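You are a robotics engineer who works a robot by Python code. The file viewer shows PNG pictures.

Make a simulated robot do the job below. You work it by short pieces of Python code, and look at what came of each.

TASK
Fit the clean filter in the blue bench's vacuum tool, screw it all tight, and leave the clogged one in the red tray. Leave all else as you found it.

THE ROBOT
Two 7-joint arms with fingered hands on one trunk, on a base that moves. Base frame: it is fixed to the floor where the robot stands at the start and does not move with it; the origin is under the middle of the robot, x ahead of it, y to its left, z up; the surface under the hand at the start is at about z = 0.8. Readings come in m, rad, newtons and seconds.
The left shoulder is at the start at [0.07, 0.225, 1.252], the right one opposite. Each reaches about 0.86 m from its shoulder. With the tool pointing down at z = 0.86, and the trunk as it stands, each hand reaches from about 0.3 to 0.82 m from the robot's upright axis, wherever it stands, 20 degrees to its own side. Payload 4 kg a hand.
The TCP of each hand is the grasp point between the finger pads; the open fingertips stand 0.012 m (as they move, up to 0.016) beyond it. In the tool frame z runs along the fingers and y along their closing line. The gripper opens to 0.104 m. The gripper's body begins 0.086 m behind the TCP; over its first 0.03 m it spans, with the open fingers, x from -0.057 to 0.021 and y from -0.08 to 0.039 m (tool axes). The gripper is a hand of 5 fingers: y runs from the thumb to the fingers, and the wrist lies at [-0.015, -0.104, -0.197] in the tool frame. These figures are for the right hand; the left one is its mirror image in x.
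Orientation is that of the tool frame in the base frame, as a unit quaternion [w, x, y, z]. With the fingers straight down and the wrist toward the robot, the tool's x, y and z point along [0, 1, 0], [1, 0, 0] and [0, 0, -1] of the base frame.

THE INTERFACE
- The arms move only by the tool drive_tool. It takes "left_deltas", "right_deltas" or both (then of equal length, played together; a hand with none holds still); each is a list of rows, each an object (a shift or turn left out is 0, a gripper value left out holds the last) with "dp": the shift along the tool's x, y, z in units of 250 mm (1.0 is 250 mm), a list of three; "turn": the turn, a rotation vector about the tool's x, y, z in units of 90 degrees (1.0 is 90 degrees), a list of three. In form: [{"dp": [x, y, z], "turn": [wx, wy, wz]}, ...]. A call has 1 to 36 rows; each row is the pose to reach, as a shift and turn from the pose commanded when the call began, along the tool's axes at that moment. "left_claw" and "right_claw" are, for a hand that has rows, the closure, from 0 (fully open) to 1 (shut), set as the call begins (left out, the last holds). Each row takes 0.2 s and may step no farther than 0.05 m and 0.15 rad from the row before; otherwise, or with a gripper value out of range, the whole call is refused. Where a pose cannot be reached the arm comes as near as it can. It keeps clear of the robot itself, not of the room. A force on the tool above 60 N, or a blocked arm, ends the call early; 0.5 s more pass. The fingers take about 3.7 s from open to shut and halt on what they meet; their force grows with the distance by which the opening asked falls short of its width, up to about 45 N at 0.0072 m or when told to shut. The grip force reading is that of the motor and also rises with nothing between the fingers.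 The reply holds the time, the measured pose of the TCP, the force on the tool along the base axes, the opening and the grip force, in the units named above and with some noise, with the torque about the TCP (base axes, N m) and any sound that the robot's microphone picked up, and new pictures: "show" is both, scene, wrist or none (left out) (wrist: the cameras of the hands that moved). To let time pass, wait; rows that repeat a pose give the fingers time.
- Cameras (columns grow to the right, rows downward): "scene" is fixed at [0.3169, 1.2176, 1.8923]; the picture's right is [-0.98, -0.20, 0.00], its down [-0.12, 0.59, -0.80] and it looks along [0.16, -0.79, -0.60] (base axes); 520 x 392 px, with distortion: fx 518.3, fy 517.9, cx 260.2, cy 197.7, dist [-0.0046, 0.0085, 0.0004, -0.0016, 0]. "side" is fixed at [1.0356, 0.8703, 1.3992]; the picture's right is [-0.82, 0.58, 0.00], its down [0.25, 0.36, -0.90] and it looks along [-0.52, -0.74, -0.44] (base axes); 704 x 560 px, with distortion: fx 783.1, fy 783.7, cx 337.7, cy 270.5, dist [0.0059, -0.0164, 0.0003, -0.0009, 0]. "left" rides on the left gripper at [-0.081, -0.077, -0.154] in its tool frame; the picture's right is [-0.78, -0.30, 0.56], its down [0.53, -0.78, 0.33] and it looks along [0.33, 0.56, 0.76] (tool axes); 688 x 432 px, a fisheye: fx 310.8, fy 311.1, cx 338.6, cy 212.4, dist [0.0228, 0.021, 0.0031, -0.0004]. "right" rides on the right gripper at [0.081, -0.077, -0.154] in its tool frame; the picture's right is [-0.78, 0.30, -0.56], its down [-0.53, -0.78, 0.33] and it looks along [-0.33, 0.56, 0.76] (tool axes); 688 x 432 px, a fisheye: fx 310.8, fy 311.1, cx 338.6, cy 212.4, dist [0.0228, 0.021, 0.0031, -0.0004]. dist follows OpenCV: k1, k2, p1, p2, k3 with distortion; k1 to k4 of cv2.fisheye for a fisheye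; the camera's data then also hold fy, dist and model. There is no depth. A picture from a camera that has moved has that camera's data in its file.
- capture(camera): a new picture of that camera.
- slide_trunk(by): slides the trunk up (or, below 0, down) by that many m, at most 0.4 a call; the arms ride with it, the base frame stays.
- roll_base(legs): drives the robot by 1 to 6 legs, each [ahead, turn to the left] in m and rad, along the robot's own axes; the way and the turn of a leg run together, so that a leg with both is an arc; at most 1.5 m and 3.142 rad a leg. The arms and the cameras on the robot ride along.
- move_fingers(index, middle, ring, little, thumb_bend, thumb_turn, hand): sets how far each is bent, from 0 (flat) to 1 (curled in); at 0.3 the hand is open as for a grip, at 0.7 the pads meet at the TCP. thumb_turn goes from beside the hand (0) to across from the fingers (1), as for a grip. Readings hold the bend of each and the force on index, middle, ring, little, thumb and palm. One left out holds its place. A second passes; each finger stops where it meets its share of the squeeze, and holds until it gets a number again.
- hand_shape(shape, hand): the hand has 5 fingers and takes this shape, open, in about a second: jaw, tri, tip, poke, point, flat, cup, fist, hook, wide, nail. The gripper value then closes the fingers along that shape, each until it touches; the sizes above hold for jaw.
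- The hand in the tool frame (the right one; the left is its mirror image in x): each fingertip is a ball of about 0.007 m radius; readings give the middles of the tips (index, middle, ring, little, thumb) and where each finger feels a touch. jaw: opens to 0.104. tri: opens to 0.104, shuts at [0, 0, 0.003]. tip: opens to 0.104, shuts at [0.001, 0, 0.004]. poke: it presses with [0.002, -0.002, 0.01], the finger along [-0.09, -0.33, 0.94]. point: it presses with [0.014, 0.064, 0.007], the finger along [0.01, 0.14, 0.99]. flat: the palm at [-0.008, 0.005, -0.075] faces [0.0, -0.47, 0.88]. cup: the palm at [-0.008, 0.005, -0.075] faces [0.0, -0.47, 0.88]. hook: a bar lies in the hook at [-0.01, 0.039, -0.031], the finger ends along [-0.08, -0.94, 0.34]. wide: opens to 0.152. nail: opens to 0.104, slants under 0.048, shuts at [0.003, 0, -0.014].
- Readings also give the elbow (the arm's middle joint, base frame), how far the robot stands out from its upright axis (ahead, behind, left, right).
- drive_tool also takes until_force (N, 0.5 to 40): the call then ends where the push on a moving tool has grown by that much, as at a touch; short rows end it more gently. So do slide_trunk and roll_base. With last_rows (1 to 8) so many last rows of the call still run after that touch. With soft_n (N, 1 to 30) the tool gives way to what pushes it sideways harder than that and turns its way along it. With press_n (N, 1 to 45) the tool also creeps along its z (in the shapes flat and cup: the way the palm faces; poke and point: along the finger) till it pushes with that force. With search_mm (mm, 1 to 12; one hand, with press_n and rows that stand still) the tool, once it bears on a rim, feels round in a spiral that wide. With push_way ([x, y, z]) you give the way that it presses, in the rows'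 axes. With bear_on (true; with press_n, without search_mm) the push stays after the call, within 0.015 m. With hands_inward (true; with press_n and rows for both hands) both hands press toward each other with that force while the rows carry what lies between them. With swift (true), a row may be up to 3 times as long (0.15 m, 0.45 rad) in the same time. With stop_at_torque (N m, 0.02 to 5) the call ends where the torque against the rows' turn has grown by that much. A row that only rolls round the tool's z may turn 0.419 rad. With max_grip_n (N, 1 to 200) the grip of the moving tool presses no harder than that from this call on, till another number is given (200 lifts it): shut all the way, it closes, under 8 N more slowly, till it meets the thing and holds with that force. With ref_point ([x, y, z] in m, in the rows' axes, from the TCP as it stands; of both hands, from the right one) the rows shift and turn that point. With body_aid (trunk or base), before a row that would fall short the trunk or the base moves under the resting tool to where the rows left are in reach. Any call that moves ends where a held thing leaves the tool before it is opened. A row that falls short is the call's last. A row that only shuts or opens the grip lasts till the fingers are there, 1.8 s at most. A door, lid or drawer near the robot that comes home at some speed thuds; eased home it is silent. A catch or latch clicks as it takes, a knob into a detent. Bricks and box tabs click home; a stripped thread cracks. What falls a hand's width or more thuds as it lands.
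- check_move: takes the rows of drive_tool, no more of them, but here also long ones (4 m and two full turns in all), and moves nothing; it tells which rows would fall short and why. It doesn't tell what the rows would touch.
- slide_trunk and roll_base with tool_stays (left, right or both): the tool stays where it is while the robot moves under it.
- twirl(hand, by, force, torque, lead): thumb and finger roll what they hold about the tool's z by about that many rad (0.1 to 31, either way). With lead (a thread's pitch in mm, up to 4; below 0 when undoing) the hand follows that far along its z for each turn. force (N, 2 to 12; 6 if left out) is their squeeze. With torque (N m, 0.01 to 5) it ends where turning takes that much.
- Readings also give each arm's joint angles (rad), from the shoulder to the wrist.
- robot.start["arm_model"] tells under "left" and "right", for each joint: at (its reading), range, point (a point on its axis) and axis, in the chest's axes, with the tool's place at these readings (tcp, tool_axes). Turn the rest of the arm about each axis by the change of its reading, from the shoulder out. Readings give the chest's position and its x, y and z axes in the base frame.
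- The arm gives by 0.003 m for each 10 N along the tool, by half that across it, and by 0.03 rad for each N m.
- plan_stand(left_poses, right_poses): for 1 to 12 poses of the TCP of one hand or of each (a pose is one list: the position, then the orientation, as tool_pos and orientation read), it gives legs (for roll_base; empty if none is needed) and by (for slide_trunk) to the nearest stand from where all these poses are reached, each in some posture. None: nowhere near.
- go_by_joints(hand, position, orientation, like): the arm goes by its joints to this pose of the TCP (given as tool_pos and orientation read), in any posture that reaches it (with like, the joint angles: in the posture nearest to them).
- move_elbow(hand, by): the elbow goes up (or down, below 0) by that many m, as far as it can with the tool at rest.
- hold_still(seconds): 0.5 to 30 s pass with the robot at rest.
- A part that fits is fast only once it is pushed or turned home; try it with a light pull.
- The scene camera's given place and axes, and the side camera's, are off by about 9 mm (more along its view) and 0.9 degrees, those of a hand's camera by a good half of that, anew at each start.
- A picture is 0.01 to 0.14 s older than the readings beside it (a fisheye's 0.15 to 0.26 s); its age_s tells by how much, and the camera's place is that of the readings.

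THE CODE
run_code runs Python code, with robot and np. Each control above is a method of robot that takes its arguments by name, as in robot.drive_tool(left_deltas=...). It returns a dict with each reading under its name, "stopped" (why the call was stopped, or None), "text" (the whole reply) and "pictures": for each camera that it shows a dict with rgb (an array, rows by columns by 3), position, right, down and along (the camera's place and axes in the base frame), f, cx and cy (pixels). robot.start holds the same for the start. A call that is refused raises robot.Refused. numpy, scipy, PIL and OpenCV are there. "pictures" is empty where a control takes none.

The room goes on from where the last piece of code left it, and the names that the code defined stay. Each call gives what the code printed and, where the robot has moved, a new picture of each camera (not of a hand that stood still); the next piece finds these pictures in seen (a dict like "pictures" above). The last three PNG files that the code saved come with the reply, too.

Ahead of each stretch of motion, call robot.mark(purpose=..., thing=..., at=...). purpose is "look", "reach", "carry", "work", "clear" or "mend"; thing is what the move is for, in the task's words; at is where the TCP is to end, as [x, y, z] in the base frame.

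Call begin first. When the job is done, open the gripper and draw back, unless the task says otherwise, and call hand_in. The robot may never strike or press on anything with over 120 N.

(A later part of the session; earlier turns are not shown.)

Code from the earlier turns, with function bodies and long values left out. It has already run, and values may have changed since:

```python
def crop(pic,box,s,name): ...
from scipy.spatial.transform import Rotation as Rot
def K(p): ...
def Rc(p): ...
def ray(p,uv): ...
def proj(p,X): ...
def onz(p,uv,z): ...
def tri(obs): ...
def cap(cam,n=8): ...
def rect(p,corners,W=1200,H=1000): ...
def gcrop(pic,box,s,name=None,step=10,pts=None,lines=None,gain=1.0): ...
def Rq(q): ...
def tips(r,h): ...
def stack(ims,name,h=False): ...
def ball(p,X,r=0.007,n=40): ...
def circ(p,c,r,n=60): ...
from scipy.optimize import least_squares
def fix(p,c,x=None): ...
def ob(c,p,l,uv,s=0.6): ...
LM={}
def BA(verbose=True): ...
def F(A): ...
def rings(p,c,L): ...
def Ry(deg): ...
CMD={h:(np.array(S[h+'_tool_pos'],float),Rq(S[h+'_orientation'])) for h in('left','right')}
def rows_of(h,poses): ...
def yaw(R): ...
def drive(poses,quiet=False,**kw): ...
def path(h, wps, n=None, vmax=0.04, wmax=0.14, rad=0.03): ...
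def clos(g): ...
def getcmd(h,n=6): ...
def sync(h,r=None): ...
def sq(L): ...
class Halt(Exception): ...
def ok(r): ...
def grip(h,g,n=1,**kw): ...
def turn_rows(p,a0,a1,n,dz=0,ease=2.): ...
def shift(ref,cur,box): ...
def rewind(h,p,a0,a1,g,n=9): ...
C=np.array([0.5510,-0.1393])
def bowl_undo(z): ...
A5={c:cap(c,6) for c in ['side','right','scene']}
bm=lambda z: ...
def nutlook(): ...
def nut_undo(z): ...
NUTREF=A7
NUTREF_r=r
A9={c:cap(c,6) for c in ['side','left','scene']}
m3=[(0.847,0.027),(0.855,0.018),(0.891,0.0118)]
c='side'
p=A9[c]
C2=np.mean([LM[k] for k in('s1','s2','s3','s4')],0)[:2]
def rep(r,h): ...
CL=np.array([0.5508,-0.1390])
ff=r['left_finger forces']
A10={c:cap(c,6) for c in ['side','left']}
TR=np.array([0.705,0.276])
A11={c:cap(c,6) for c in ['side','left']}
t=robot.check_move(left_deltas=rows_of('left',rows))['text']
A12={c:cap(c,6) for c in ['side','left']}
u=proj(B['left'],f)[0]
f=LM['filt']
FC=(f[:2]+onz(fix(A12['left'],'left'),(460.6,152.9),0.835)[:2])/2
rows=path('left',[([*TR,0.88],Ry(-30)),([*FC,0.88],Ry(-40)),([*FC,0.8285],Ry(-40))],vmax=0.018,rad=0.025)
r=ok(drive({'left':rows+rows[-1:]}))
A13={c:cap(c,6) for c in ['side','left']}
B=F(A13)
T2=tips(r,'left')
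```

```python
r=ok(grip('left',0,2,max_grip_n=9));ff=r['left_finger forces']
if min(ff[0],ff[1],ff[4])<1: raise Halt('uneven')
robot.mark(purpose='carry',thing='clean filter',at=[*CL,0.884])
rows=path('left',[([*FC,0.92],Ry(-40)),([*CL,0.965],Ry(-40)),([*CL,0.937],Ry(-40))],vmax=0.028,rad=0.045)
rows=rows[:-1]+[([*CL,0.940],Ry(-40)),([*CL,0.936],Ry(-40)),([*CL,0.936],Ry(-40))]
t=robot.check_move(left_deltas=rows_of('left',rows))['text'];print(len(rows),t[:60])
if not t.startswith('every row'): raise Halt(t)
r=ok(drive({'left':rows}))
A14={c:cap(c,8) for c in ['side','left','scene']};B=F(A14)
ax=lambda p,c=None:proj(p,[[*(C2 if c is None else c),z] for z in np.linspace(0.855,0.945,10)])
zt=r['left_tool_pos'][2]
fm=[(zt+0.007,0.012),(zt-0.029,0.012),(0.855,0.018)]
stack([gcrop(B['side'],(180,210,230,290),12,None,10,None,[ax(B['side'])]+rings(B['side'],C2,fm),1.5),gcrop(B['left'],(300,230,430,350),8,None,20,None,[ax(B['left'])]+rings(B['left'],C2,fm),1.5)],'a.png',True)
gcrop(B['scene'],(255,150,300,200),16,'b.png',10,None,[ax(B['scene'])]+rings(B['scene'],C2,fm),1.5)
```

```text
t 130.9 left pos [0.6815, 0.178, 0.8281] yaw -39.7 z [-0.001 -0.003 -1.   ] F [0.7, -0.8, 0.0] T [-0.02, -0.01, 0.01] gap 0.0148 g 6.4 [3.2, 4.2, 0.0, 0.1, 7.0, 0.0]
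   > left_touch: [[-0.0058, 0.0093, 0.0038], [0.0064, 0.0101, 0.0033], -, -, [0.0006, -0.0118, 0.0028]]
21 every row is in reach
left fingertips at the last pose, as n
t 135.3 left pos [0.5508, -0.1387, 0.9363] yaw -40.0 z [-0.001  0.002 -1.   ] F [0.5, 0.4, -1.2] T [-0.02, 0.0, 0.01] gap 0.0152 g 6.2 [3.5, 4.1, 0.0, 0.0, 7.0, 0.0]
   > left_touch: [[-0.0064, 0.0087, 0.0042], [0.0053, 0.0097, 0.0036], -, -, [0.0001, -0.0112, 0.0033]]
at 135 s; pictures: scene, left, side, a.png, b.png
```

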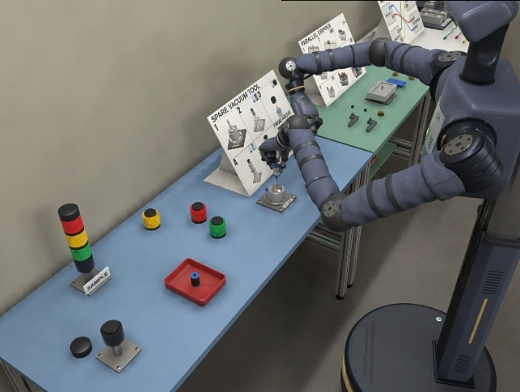

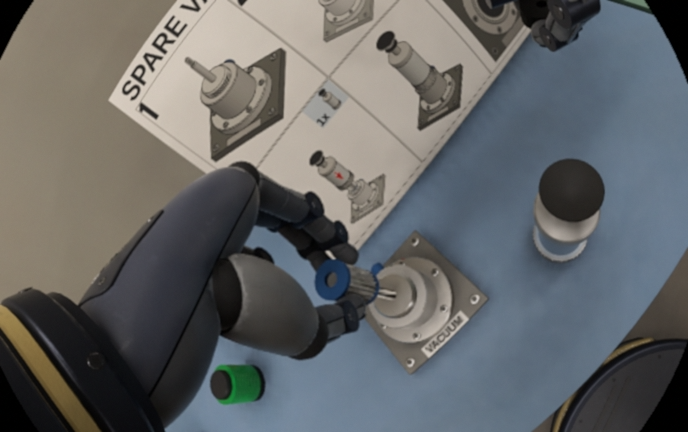

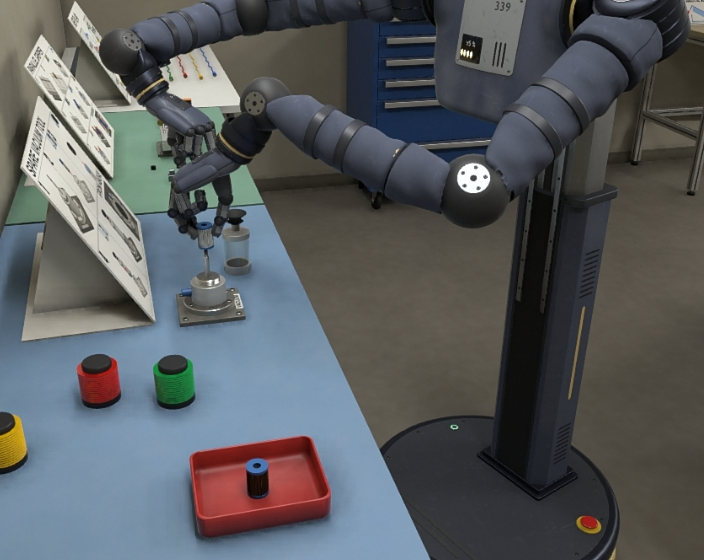

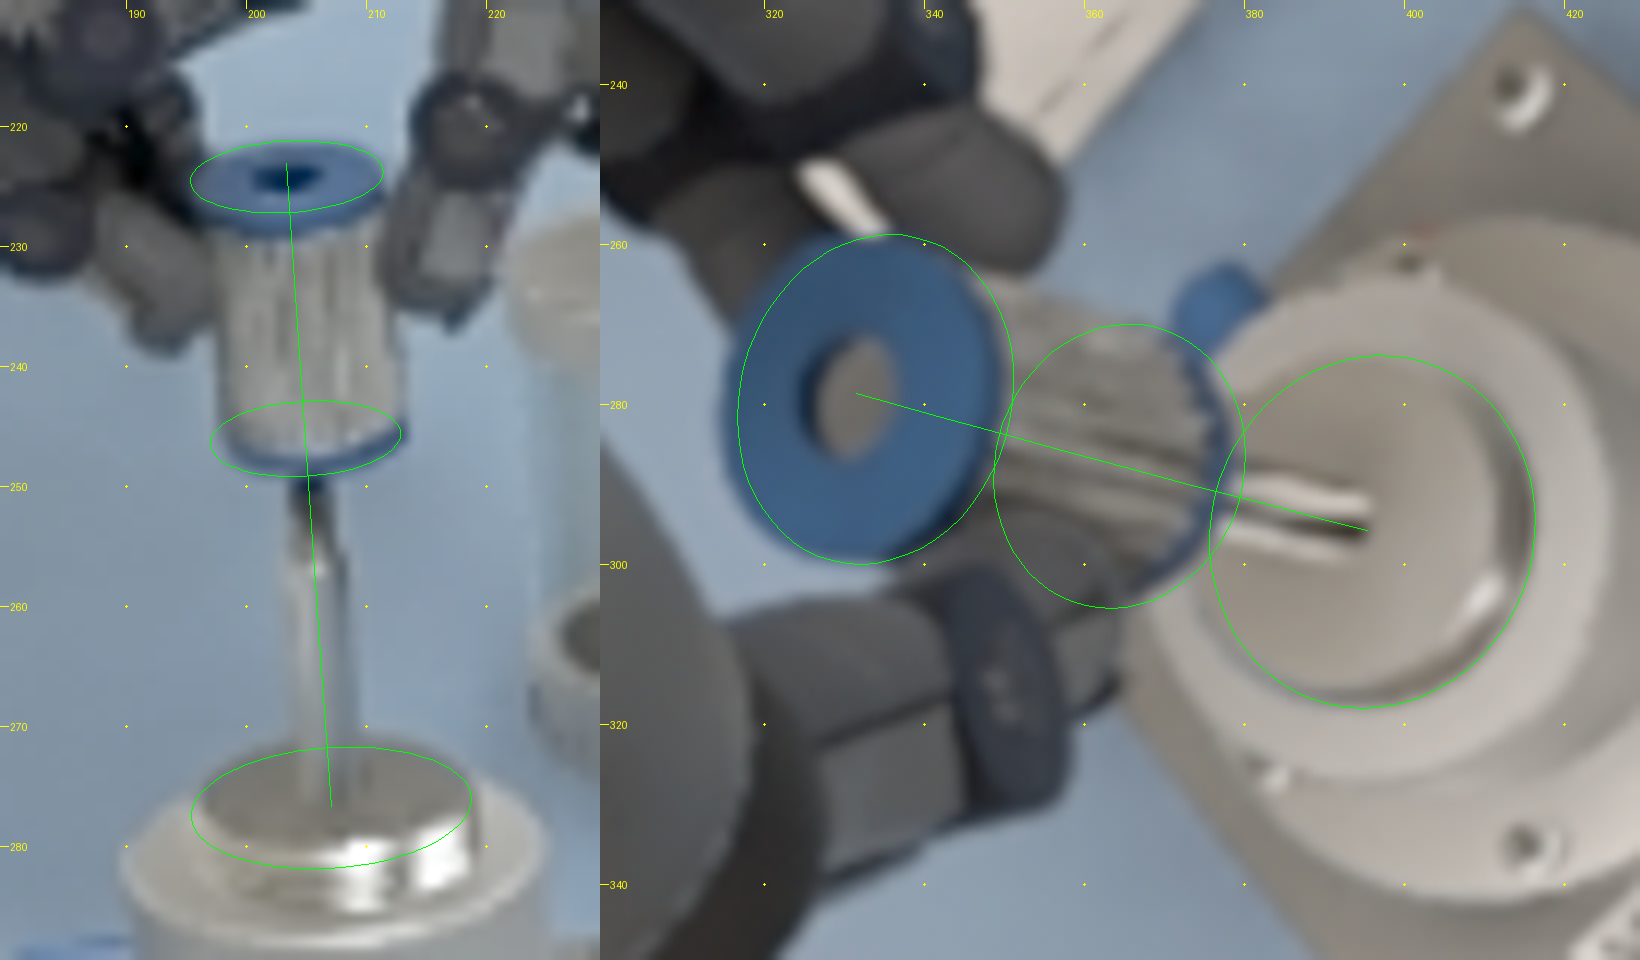

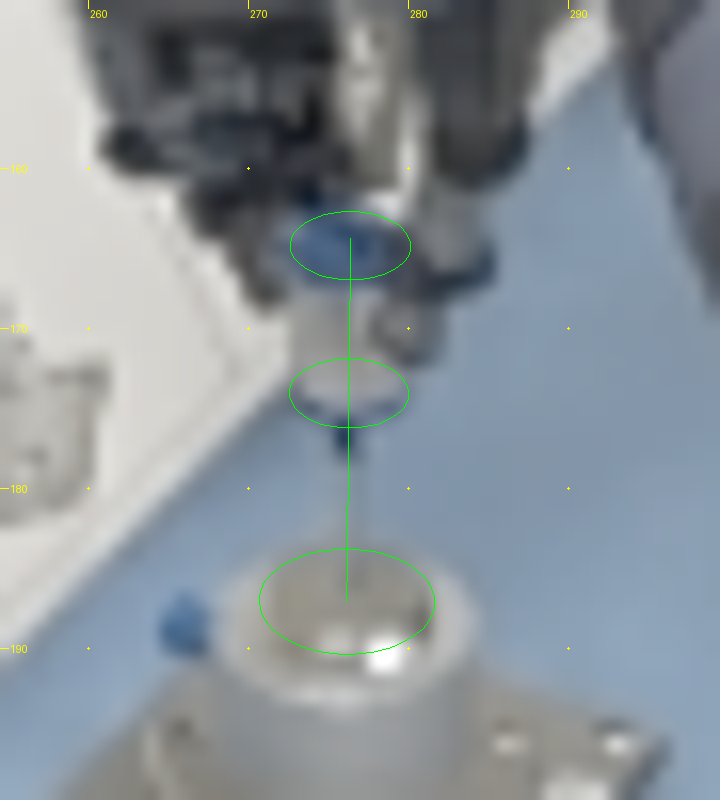

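```python
zs=list(np.arange(0.934,0.915,-0.0025))+list(np.arange(0.913,0.888,-0.004))+[0.886,0.884,0.882,0.880]
r=drive({'left':[([*CL,z],Ry(-40)) for z in zs]},until_force=3)
print(CMD['left'][0])
A15={c:cap(c,6) for c in ['side','left']};B=F(A15)
stack([gcrop(B['side'],(180,210,230,290),12,None,10,None,rings(B['side'],C2,m3),1.5),gcrop(B['left'],(300,230,430,350),8,None,20,None,None,1.5)],'a.png',True)
print(shift(A10['side'],A15['side'],(200,252,213,260)))
```

```text
t 139.7 left pos [0.5511, -0.1387, 0.8864] yaw -40.0 z [ 0.001  0.003 -1.   ] F [0.7, -0.5, 1.2] T [-0.03, 0.0, 0.0] gap 0.0145 g 9.3 [4.7, 6.1, 0.1, 0.0, 9.2, 0.1]
   > left_touch: [[-0.0072, 0.0093, 0.0042], [0.0066, 0.0101, 0.0045], -, -, [0.0, -0.0114, 0.0028]]
   > stopped in row 19 (left hand): the force on the tool changed by as much as was asked; the commanded pose now lies on the row's line, as far along as the tool got
[ 0.55097696 -0.1389674   0.88573732]
(-0.1, -0.7, 0.76)
at 140 s; pictures: scene, left, side, a.png
```

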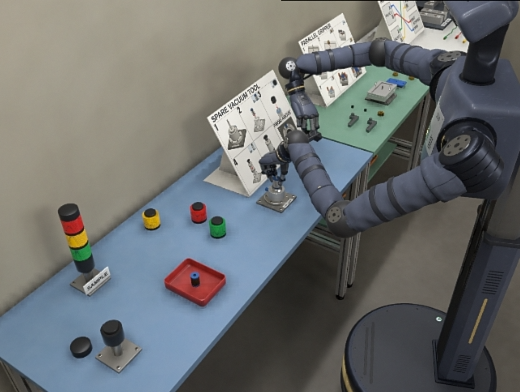

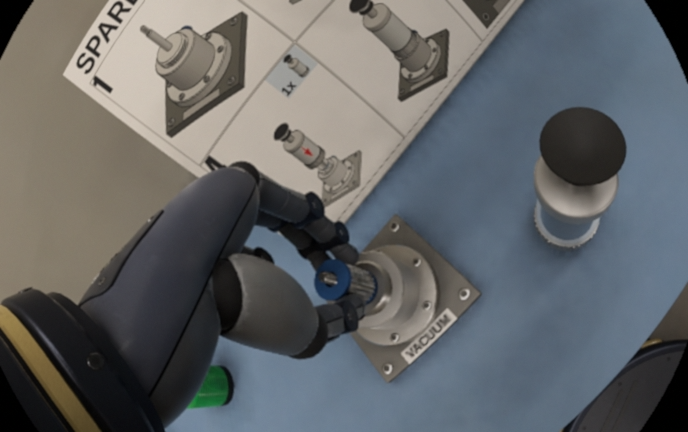

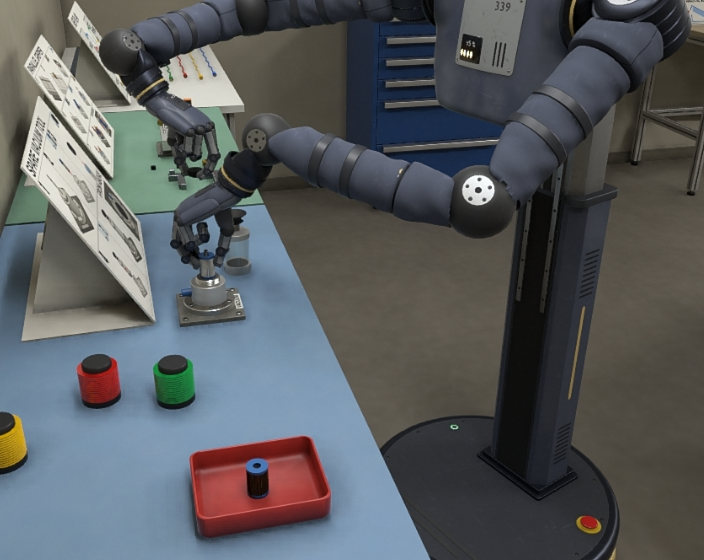

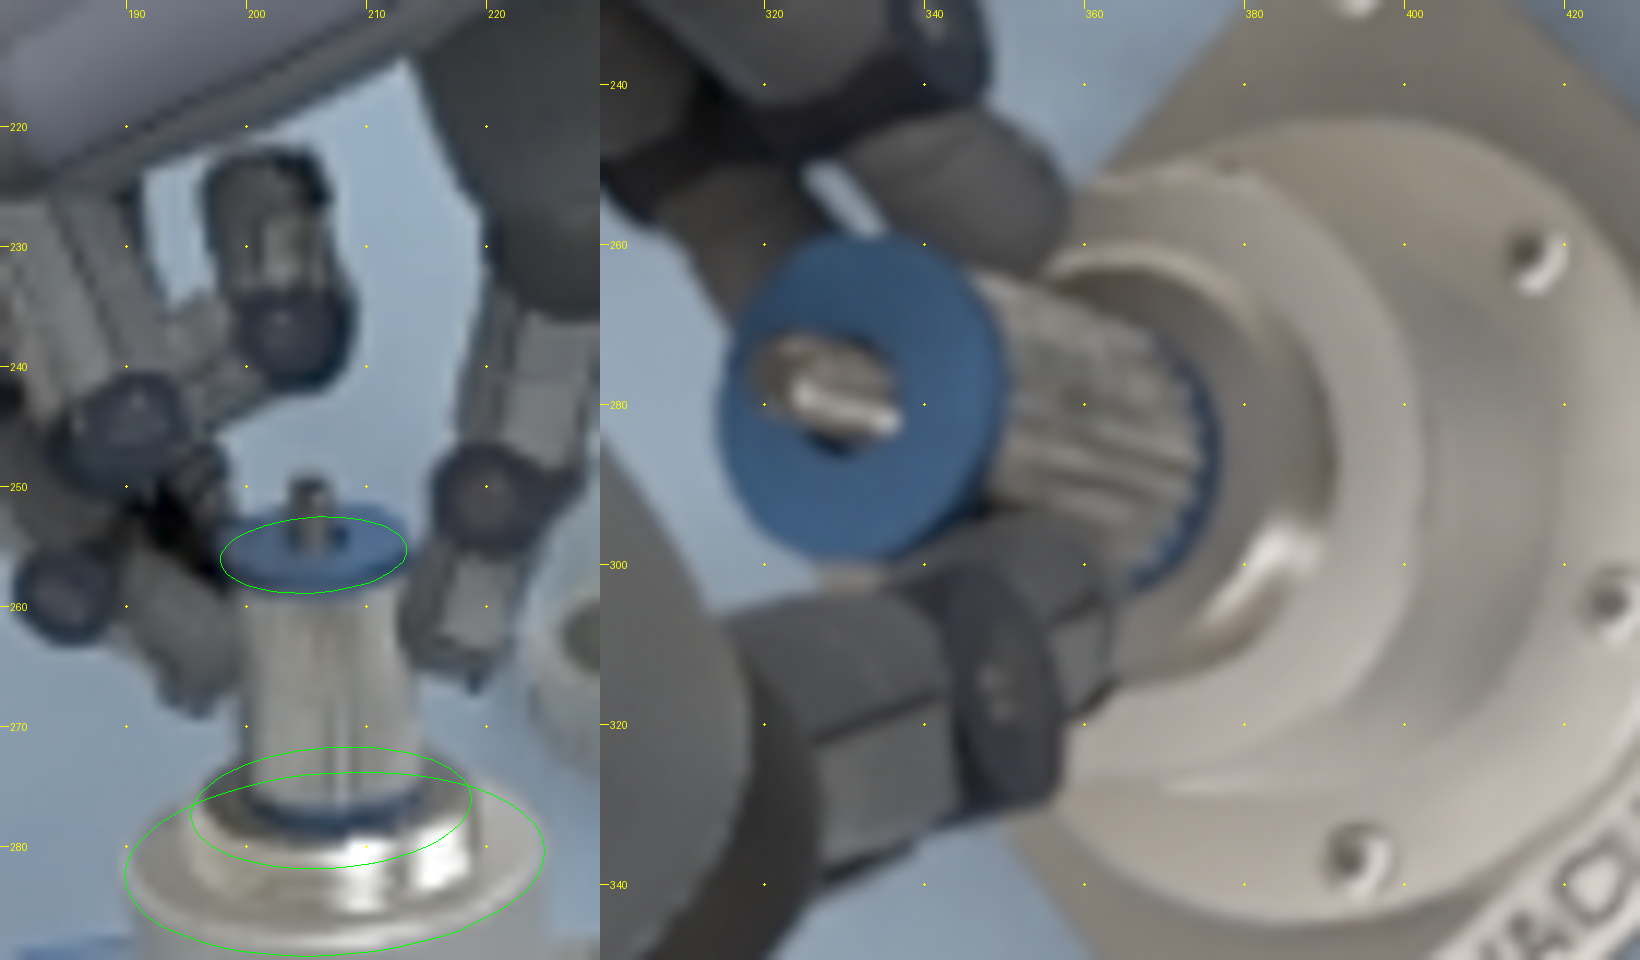

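```python
robot.mark(purpose='work',thing='clean filter (press home)',at=[*CL,0.884])
c2=CL+np.array([0.0002,-0.0006])
r=drive({'left':[([*c2,z],Ry(-40)) for z in (0.8845,0.8832,0.882)]},until_force=4)
A15={c:cap(c,6) for c in ['side','left']};B=F(A15)
stack([gcrop(B['side'],(180,210,230,290),12,None,10,None,rings(B['side'],C2,m3),1.5),gcrop(B['left'],(300,230,430,350),8,None,20,None,None,1.5)],'a.png',True)
print(shift(A10['side'],A15['side'],(200,252,213,260)),shift(A10['left'],A15['left'],(312,256,348,300)),shift(A10['left'],A15['left'],(380,250,430,345)))
```

```text
t 140.6 left pos [0.553, -0.1391, 0.8852] yaw -40.0 z [ 0.002  0.001 -1.   ] F [0.1, 0.3, 5.2] T [-0.03, -0.02, 0.01] gap 0.0159 g 8.5 [4.9, 6.0, 0.0, 0.0, 9.4, 0.0]
   > left_touch: [[-0.0064, 0.0076, 0.0031], [0.0046, 0.0104, 0.0041], -, -, [-0.0009, -0.0129, 0.003]]
(-0.1, -0.8, 0.75) (0.5, 1.2, 0.93) (0.4, 1.0, 0.99)
at 141 s; pictures: scene, side, a.png
```

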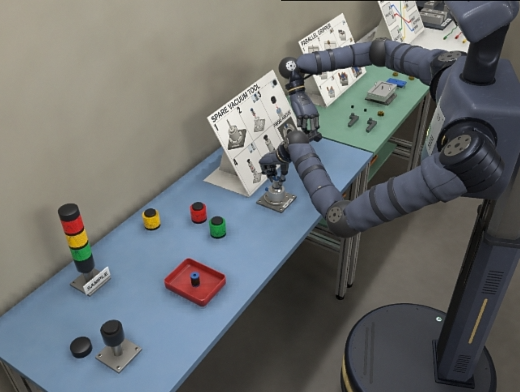

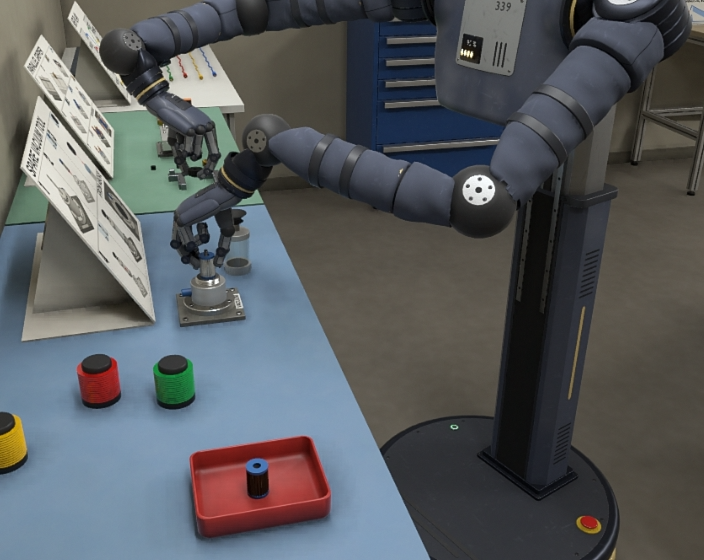

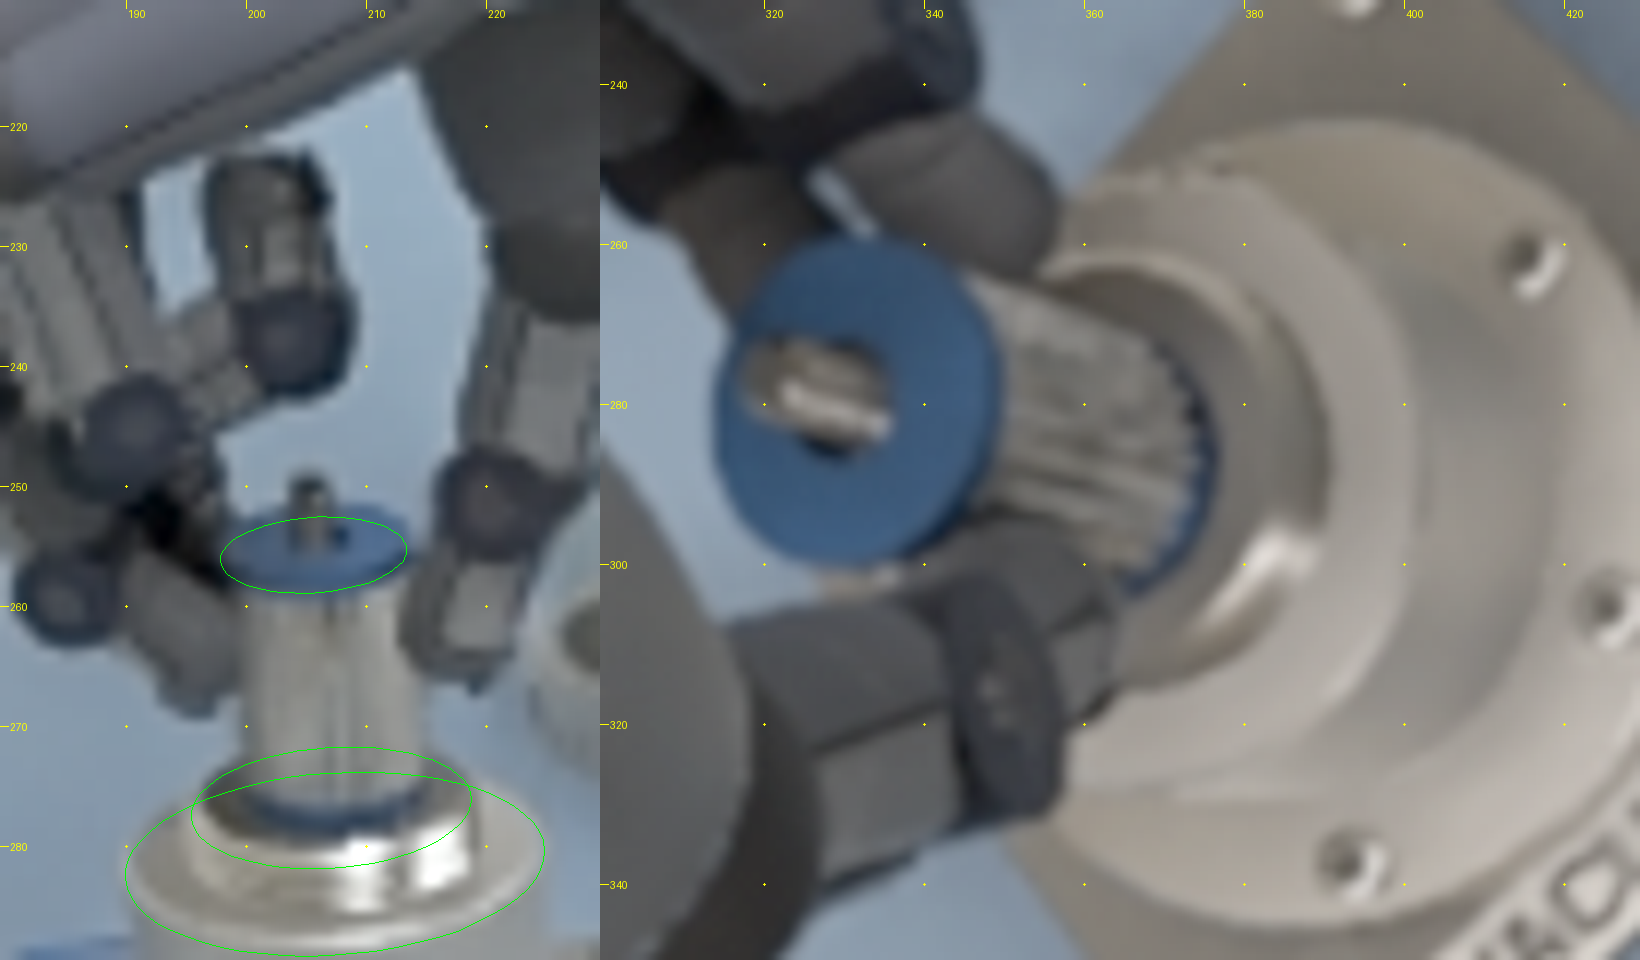

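```python
LP=np.array([0.42,0.26,0.95])
robot.mark(purpose='clear',thing='clean filter',at=list(LP))
r=ok(drive({'left':[([*CL,0.8845],Ry(-40))]*3},left_claw=clos(0.042)))
r=ok(drive({'left':path('left',[([*CL,0.935],Ry(-40))],n=4)}))
robot.mark(purpose='carry',thing='nut',at=[*C,0.909])
ll=path('left',[([0.545,-0.11,0.955],Ry(-38)),([0.48,0.15,0.955],Ry(-12)),(LP,Ry(0))],n=16,rad=0.05);ll+=ll[-1:]*5
rr=path('right',[([*C,0.96],Ry(140)),([*C,0.924],Ry(140))],n=16,rad=0.03,vmax=0.03)
rr=[CMD['right']]*3+rr+[([*C,0.922],Ry(140))]*2
print('min tcp distance',min(np.linalg.norm(np.array(a[0])-b[0]) for a,b in zip(ll,rr)))
t=robot.check_move(left_deltas=rows_of('left',ll),right_deltas=rows_of('right',rr))['text'];print(t[:60])
if not t.startswith('every row'): raise Halt(t)
r=ok(drive({'left':ll,'right':rr}))
A16={c:cap(c,8) for c in ['side','right','scene']};B=F(A16);r16=r
zt=r['right_tool_pos'][2]
fm=[(zt+0.0015,0.013),(zt+0.0015,0.003),(0.891,0.012),(0.855,0.018)]
stack([gcrop(B['side'],(180,210,230,290),12,None,10,None,[ax(B['side'])]+rings(B['side'],C2,fm),1.5),gcrop(B['right'],(260,210,390,330),8,None,20,None,[ax(B['right'])]+rings(B['right'],C2,fm),1.8)],'a.png',True)
```

```text
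t 141.7 left pos [0.5513, -0.1396, 0.8833] yaw -40.0 z [-0.001  0.002 -1.   ] F [0.3, -0.6, 1.0] T [-0.02, 0.02, 0.01] gap 0.0385 g 0.1 [0.0, 0.1, 0.0, 0.0, 0.0, 0.0]
t 142.9 left pos [0.552, -0.139, 0.9342] yaw -40.0 z [ 0.001  0.003 -1.   ] F [0.2, -0.5, 0.2] T [0.04, 0.01, -0.01] gap 0.0417 g 0.0 [0.1, 0.1, 0.1, 0.0, 0.0, 0.1]
min tcp distance 0.20474417622391
every row is in reach
left fingertips at the last pose, as n
t 147.2 left pos [0.4186, 0.259, 0.9522] yaw -0.2 z [ 0.001 -0.001 -1.   ] F [0.1, 0.8, -0.1] T [0.0, -0.02, -0.05] gap 0.0417 g 0.1 [0.1, 0.0, 0.1, 0.0, 0.1, 0.1]
t 147.2 right pos [0.5501, -0.1395, 0.9229] yaw 139.8 z [ 0.003  0.003 -1.   ] F [0.0, 0.2, -0.5] T [0.0, -0.01, 0.02] gap 0.0167 g 12.1 [6.5, 6.1, 0.0, 0.0, 11.3, 0.1]
   > right_touch: [[0.0071, 0.0106, 0.0032], [-0.0065, 0.011, 0.0039], -, -, [-0.0001, -0.0129, 0.0033]]
at 147 s; pictures: scene, right, left, side, a.png
```

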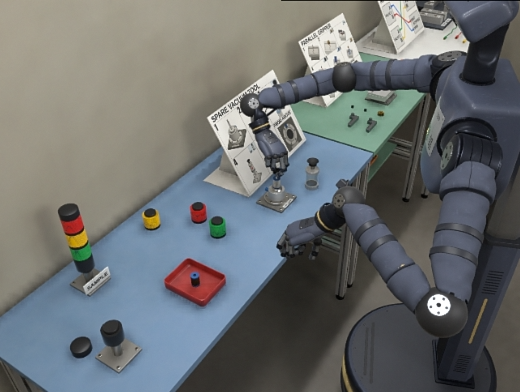

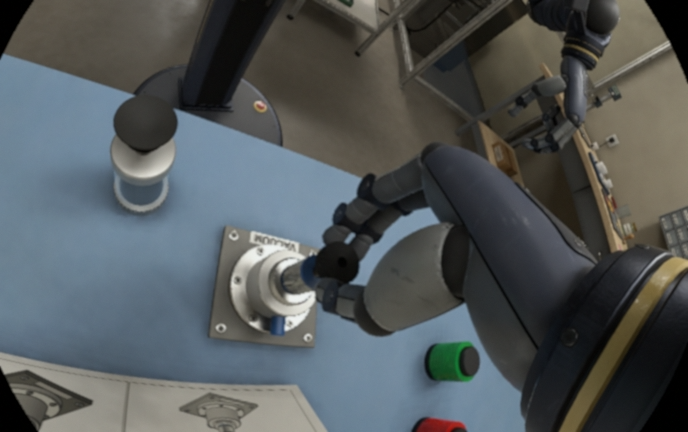

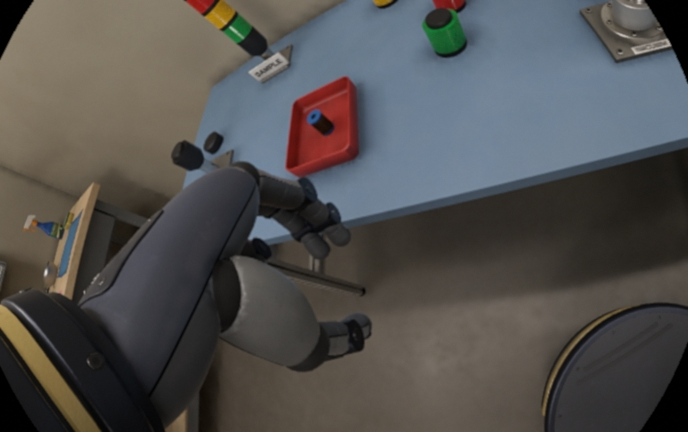

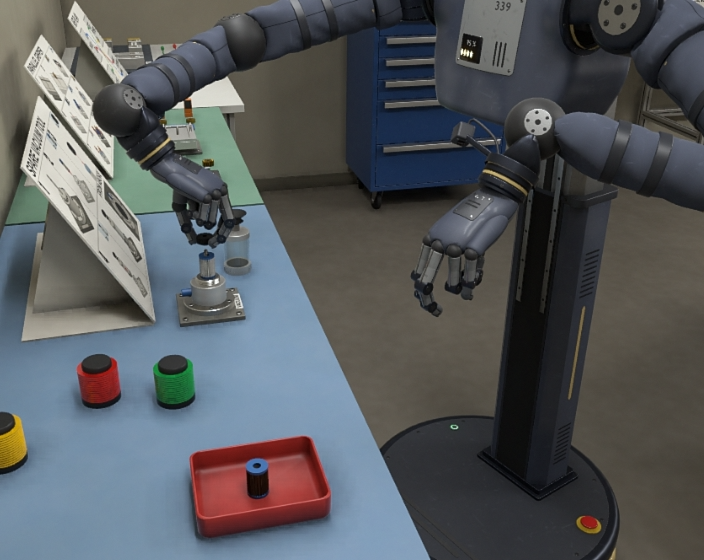

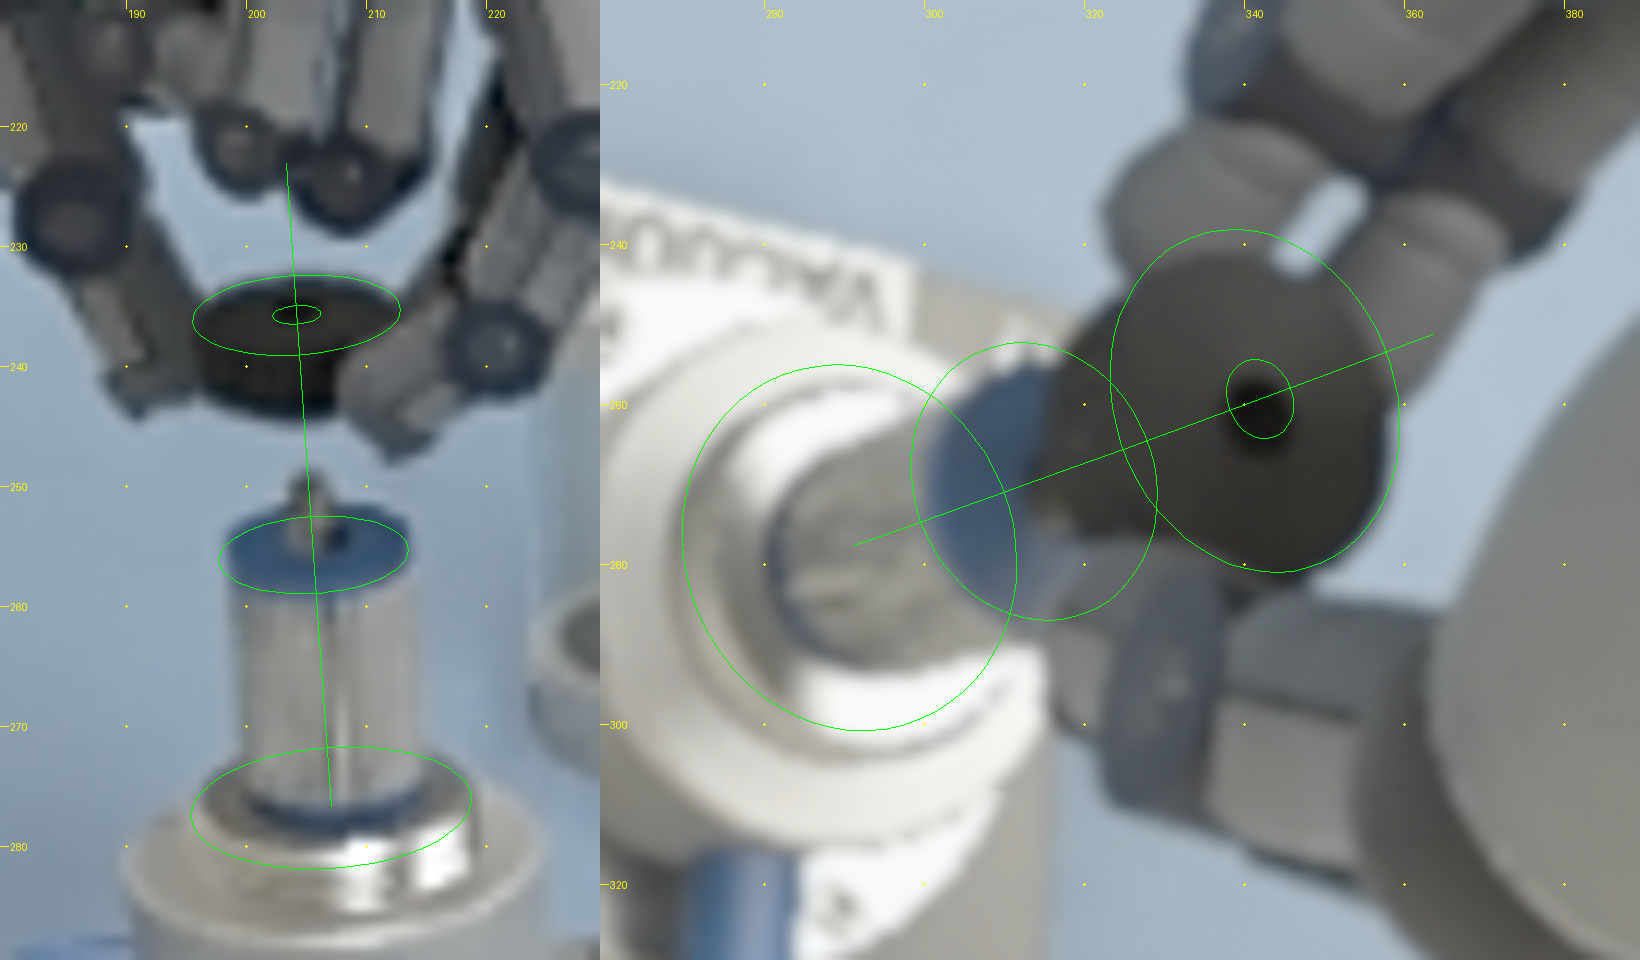

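```python
SC=[LM[k] for k in('s1','s2','s3','s4')]
ims=[]
for A in (A16,NUTREF):
    p=fix(A['right'],'right');ims.append(gcrop(p,(205,215,365,350),6,None,10,proj(p,SC),None,1.3));print(proj(p,SC).round(1))
stack(ims,'a.png',True)
```

```text
[[306.1 334.5]
 [311.4 251.8]
 [232.8 232.5]
 [219.7 324.3]]
[[310.8 332. ]
 [316.5 246.9]
 [235.8 225.8]
 [221.4 320.8]]
at 147 s; pictures: a.png
```

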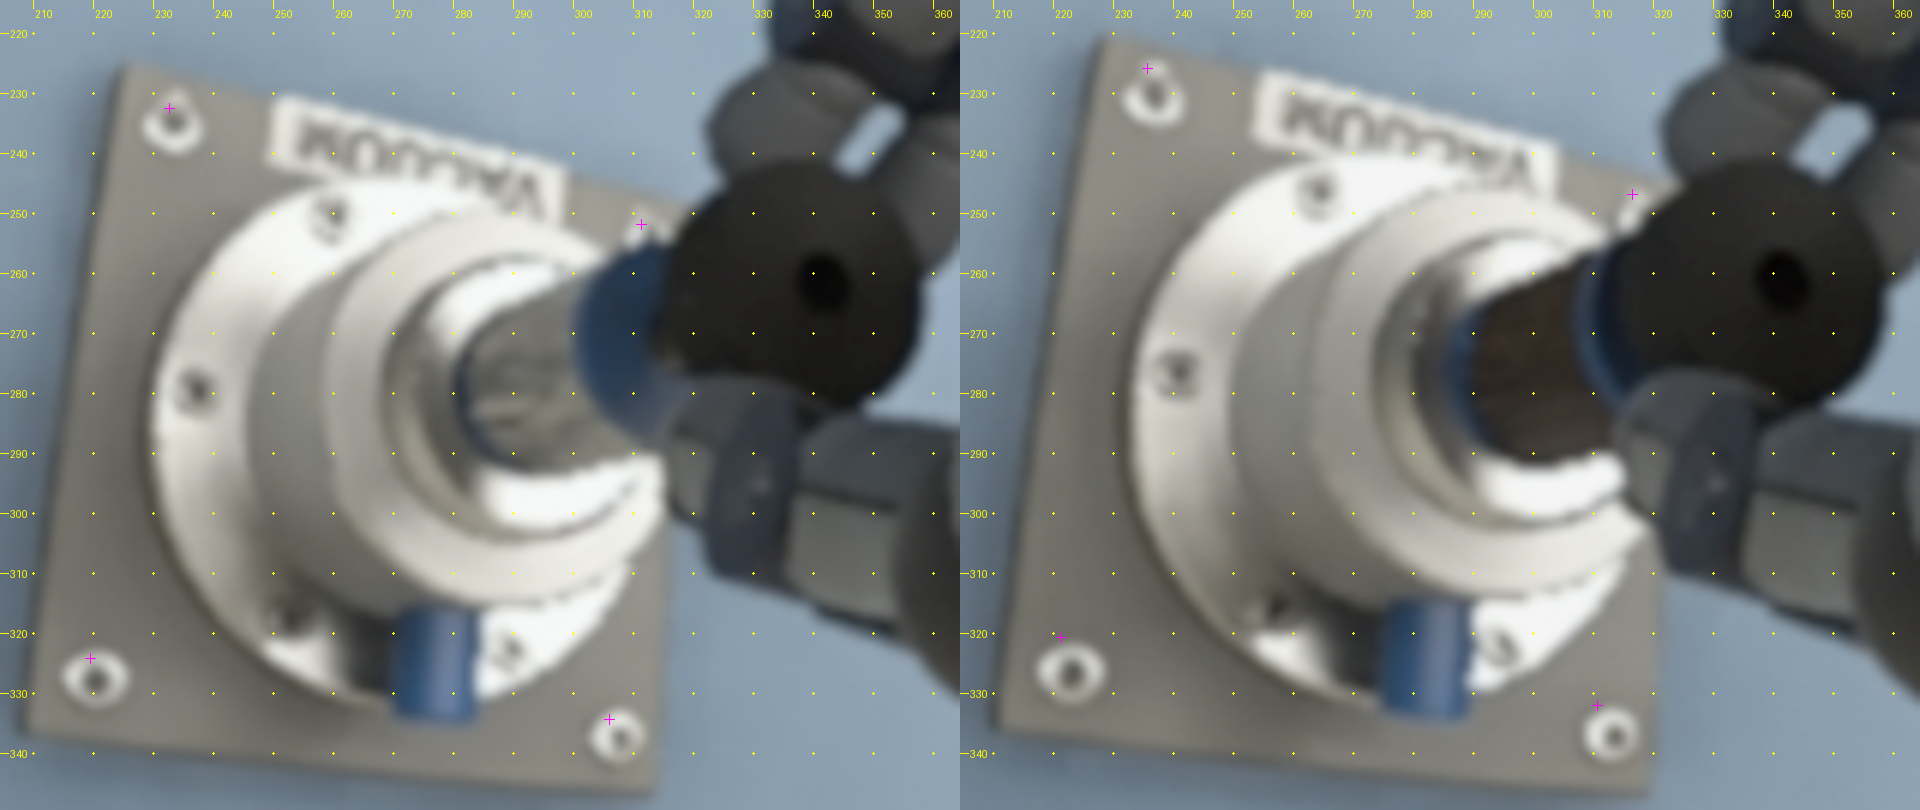

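```python
def locate(p,obs,tcp,Rm,nutuv):
    # camera pose from plate screws, with a loose prior; returns where the nut's top hole is
    def cam(x):
        q=dict(p);Q=Rot.from_rotvec(x[3:]).as_matrix();q['position']=tcp+x[:3]+Q@(p['position']-tcp);q['right'],q['down'],q['along']=(Q@Rc(p)).T;return q
    s=least_squares(lambda x:np.r_[((proj(cam(x),[LM[k] for k in obs])-np.array(list(obs.values())))/.3).ravel(),x[:3]/.001,x[3:]/.003],np.zeros(6),x_scale=.001)
    q=cam(s.x);return s.x.round(4),onz(q,nutuv,tcp[2]+s.x[2]+0.0012).round(4)
print(C2)
print(locate(fix(A16['right'],'right'),{'s1':(307.4,336.9),'s3':(233.3,234.8),'s4':(220.4,327.3)},np.array(r16['right_tool_pos']),None,(341.8,261.5)))
print(locate(fix(NUTREF['right'],'right'),{'s1':(313.0,336.6),'s3':(236.8,230.0),'s4':(223.0,326.3)},np.array(NUTREF_r['right_tool_pos']),None,(341.5,261.2)))
print(tri([(fix(A16['side'],'side'),(204.0,235.6)),(fix(A16['right'],'right'),(341.8,261.5))]))
print(shift(NUTREF['side'],A16['side'],(196,238,212,250)), proj(B['side'],[[*C2,0.9125],[*C2,0.924]]))
```

```text
[ 0.5503298  -0.13875343]
(array([-0.002 ,  0.0002, -0.0009, -0.0002,  0.0026, -0.0012]), array([ 0.5495, -0.139 ,  0.9232]))
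(array([-0.0038,  0.0002, -0.0014, -0.    ,  0.0038, -0.0014]), array([ 0.5497, -0.1376,  0.9096]))
(array([ 0.55106096, -0.13913761,  0.9244603 ]), [0.0005, 0.0005])
(-0.5, -7.1, 0.99) [[204.74064512 242.9152807 ]
 [204.24874236 235.97991305]]
at 147 s; pictures: none, as the robot has not moved
```

```python
CN=C+np.array([0.0,0.0008])
r=drive({'right':[([*CN,z],Ry(140)) for z in np.arange(0.920,0.9035,-0.0015)]},until_force=2.5)
print(CMD['right'][0])
A7=nutlook();print(shift(A5['side'],A7['side'],(199,242,211,250)))
```

```text
t 150.1 right pos [0.5512, -0.1382, 0.9068] yaw 139.8 z [ 0.003  0.003 -1.   ] F [-0.5, 2.1, 1.0] T [0.03, 0.0, -0.04] gap 0.0167 g 11.4 [6.8, 6.9, 0.1, 0.0, 10.9, 0.1]
   > right_touch: [[0.0074, 0.0094, 0.0043], [-0.0064, 0.0093, 0.0044], -, -, [0.0, -0.0127, 0.0034]]
   > stopped in row 12 (right hand): the force on the tool changed by as much as was asked; the commanded pose now lies on the row's line, as far along as the tool got
[ 0.55110386 -0.13867652  0.90663061]
(-0.2, -1.7, 0.98)
at 150 s; pictures: scene, right, side, a.png
```

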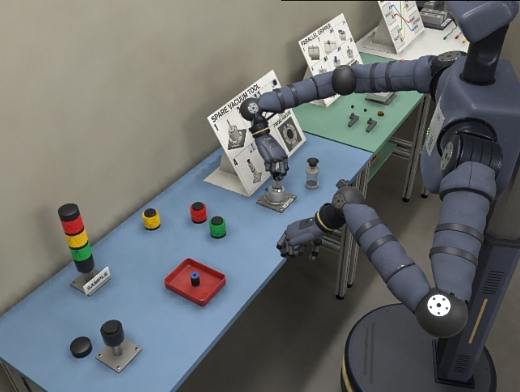

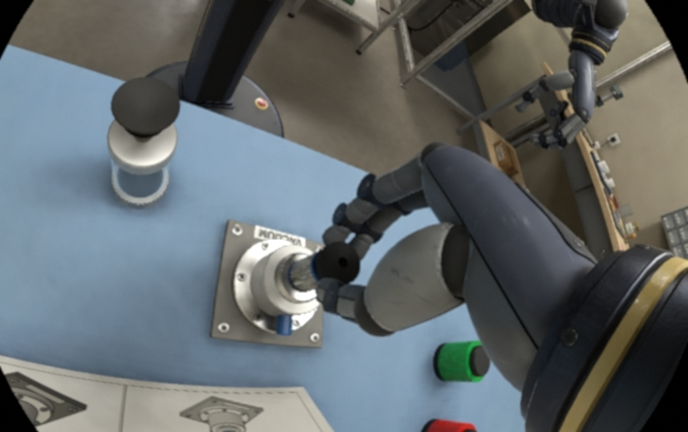

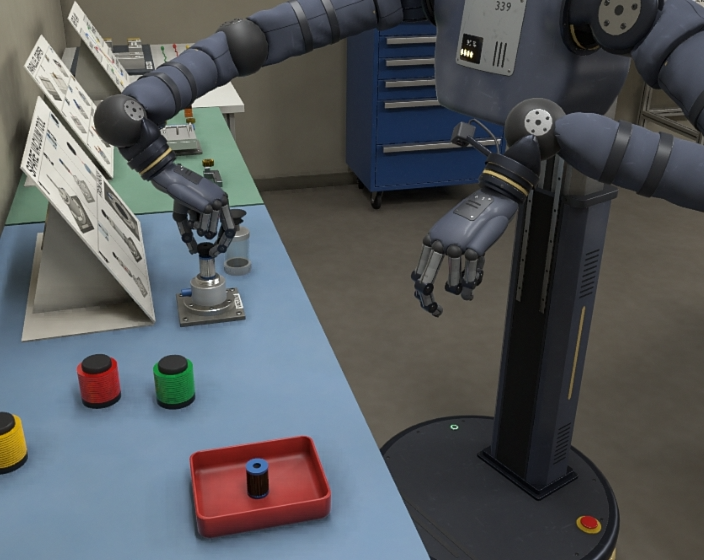

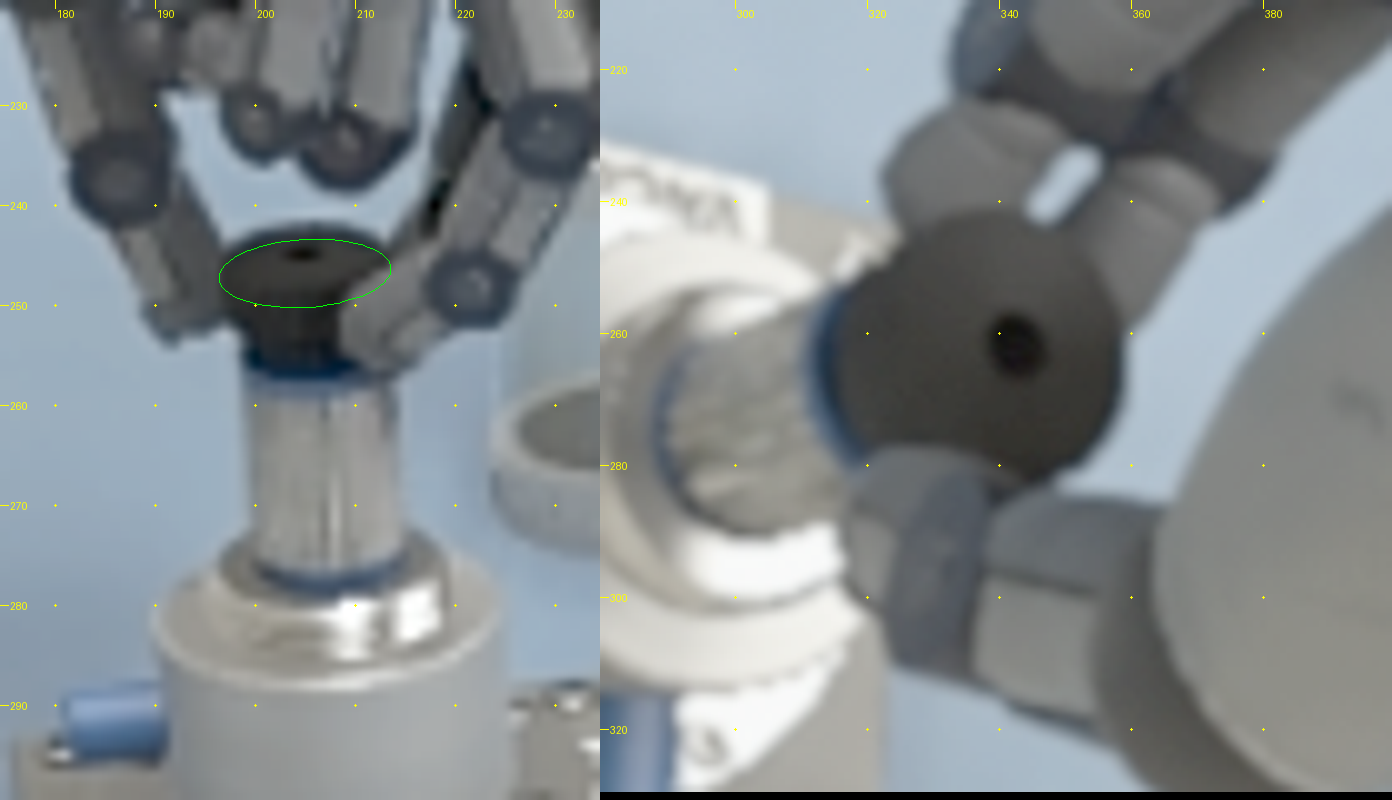

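```python
robot.mark(purpose='work',thing='nut (screw tight)',at=[*C,0.904])
def nut_do(z,push=0.0015,n=10,tq=0.15):
    rows=turn_rows([*C,z-push],140,-40,n,dz=-0.0005);rows+=rows[-1:]
    return drive({'right':rows},stop_at_torque=tq)
r=nut_do(0.9066,n=12)
A7=nutlook();print(shift(A5['side'],A7['side'],(199,242,211,250)))
```

```text
t 152.9 right pos [0.5508, -0.1399, 0.9069] yaw -39.7 z [ 0.003 -0.001 -1.   ] F [-0.4, 0.1, 2.1] T [-0.01, 0.01, 0.05] gap 0.0169 g 12.3 [6.9, 6.4, 0.0, 0.0, 11.9, 0.1]
   > right_touch: [[0.0071, 0.0109, 0.0043], [-0.0066, 0.0097, 0.0038], -, -, [0.0012, -0.0117, 0.0034]]
(-0.1, -1.5, 0.97)
at 153 s; pictures: scene, right, side, a.png
```

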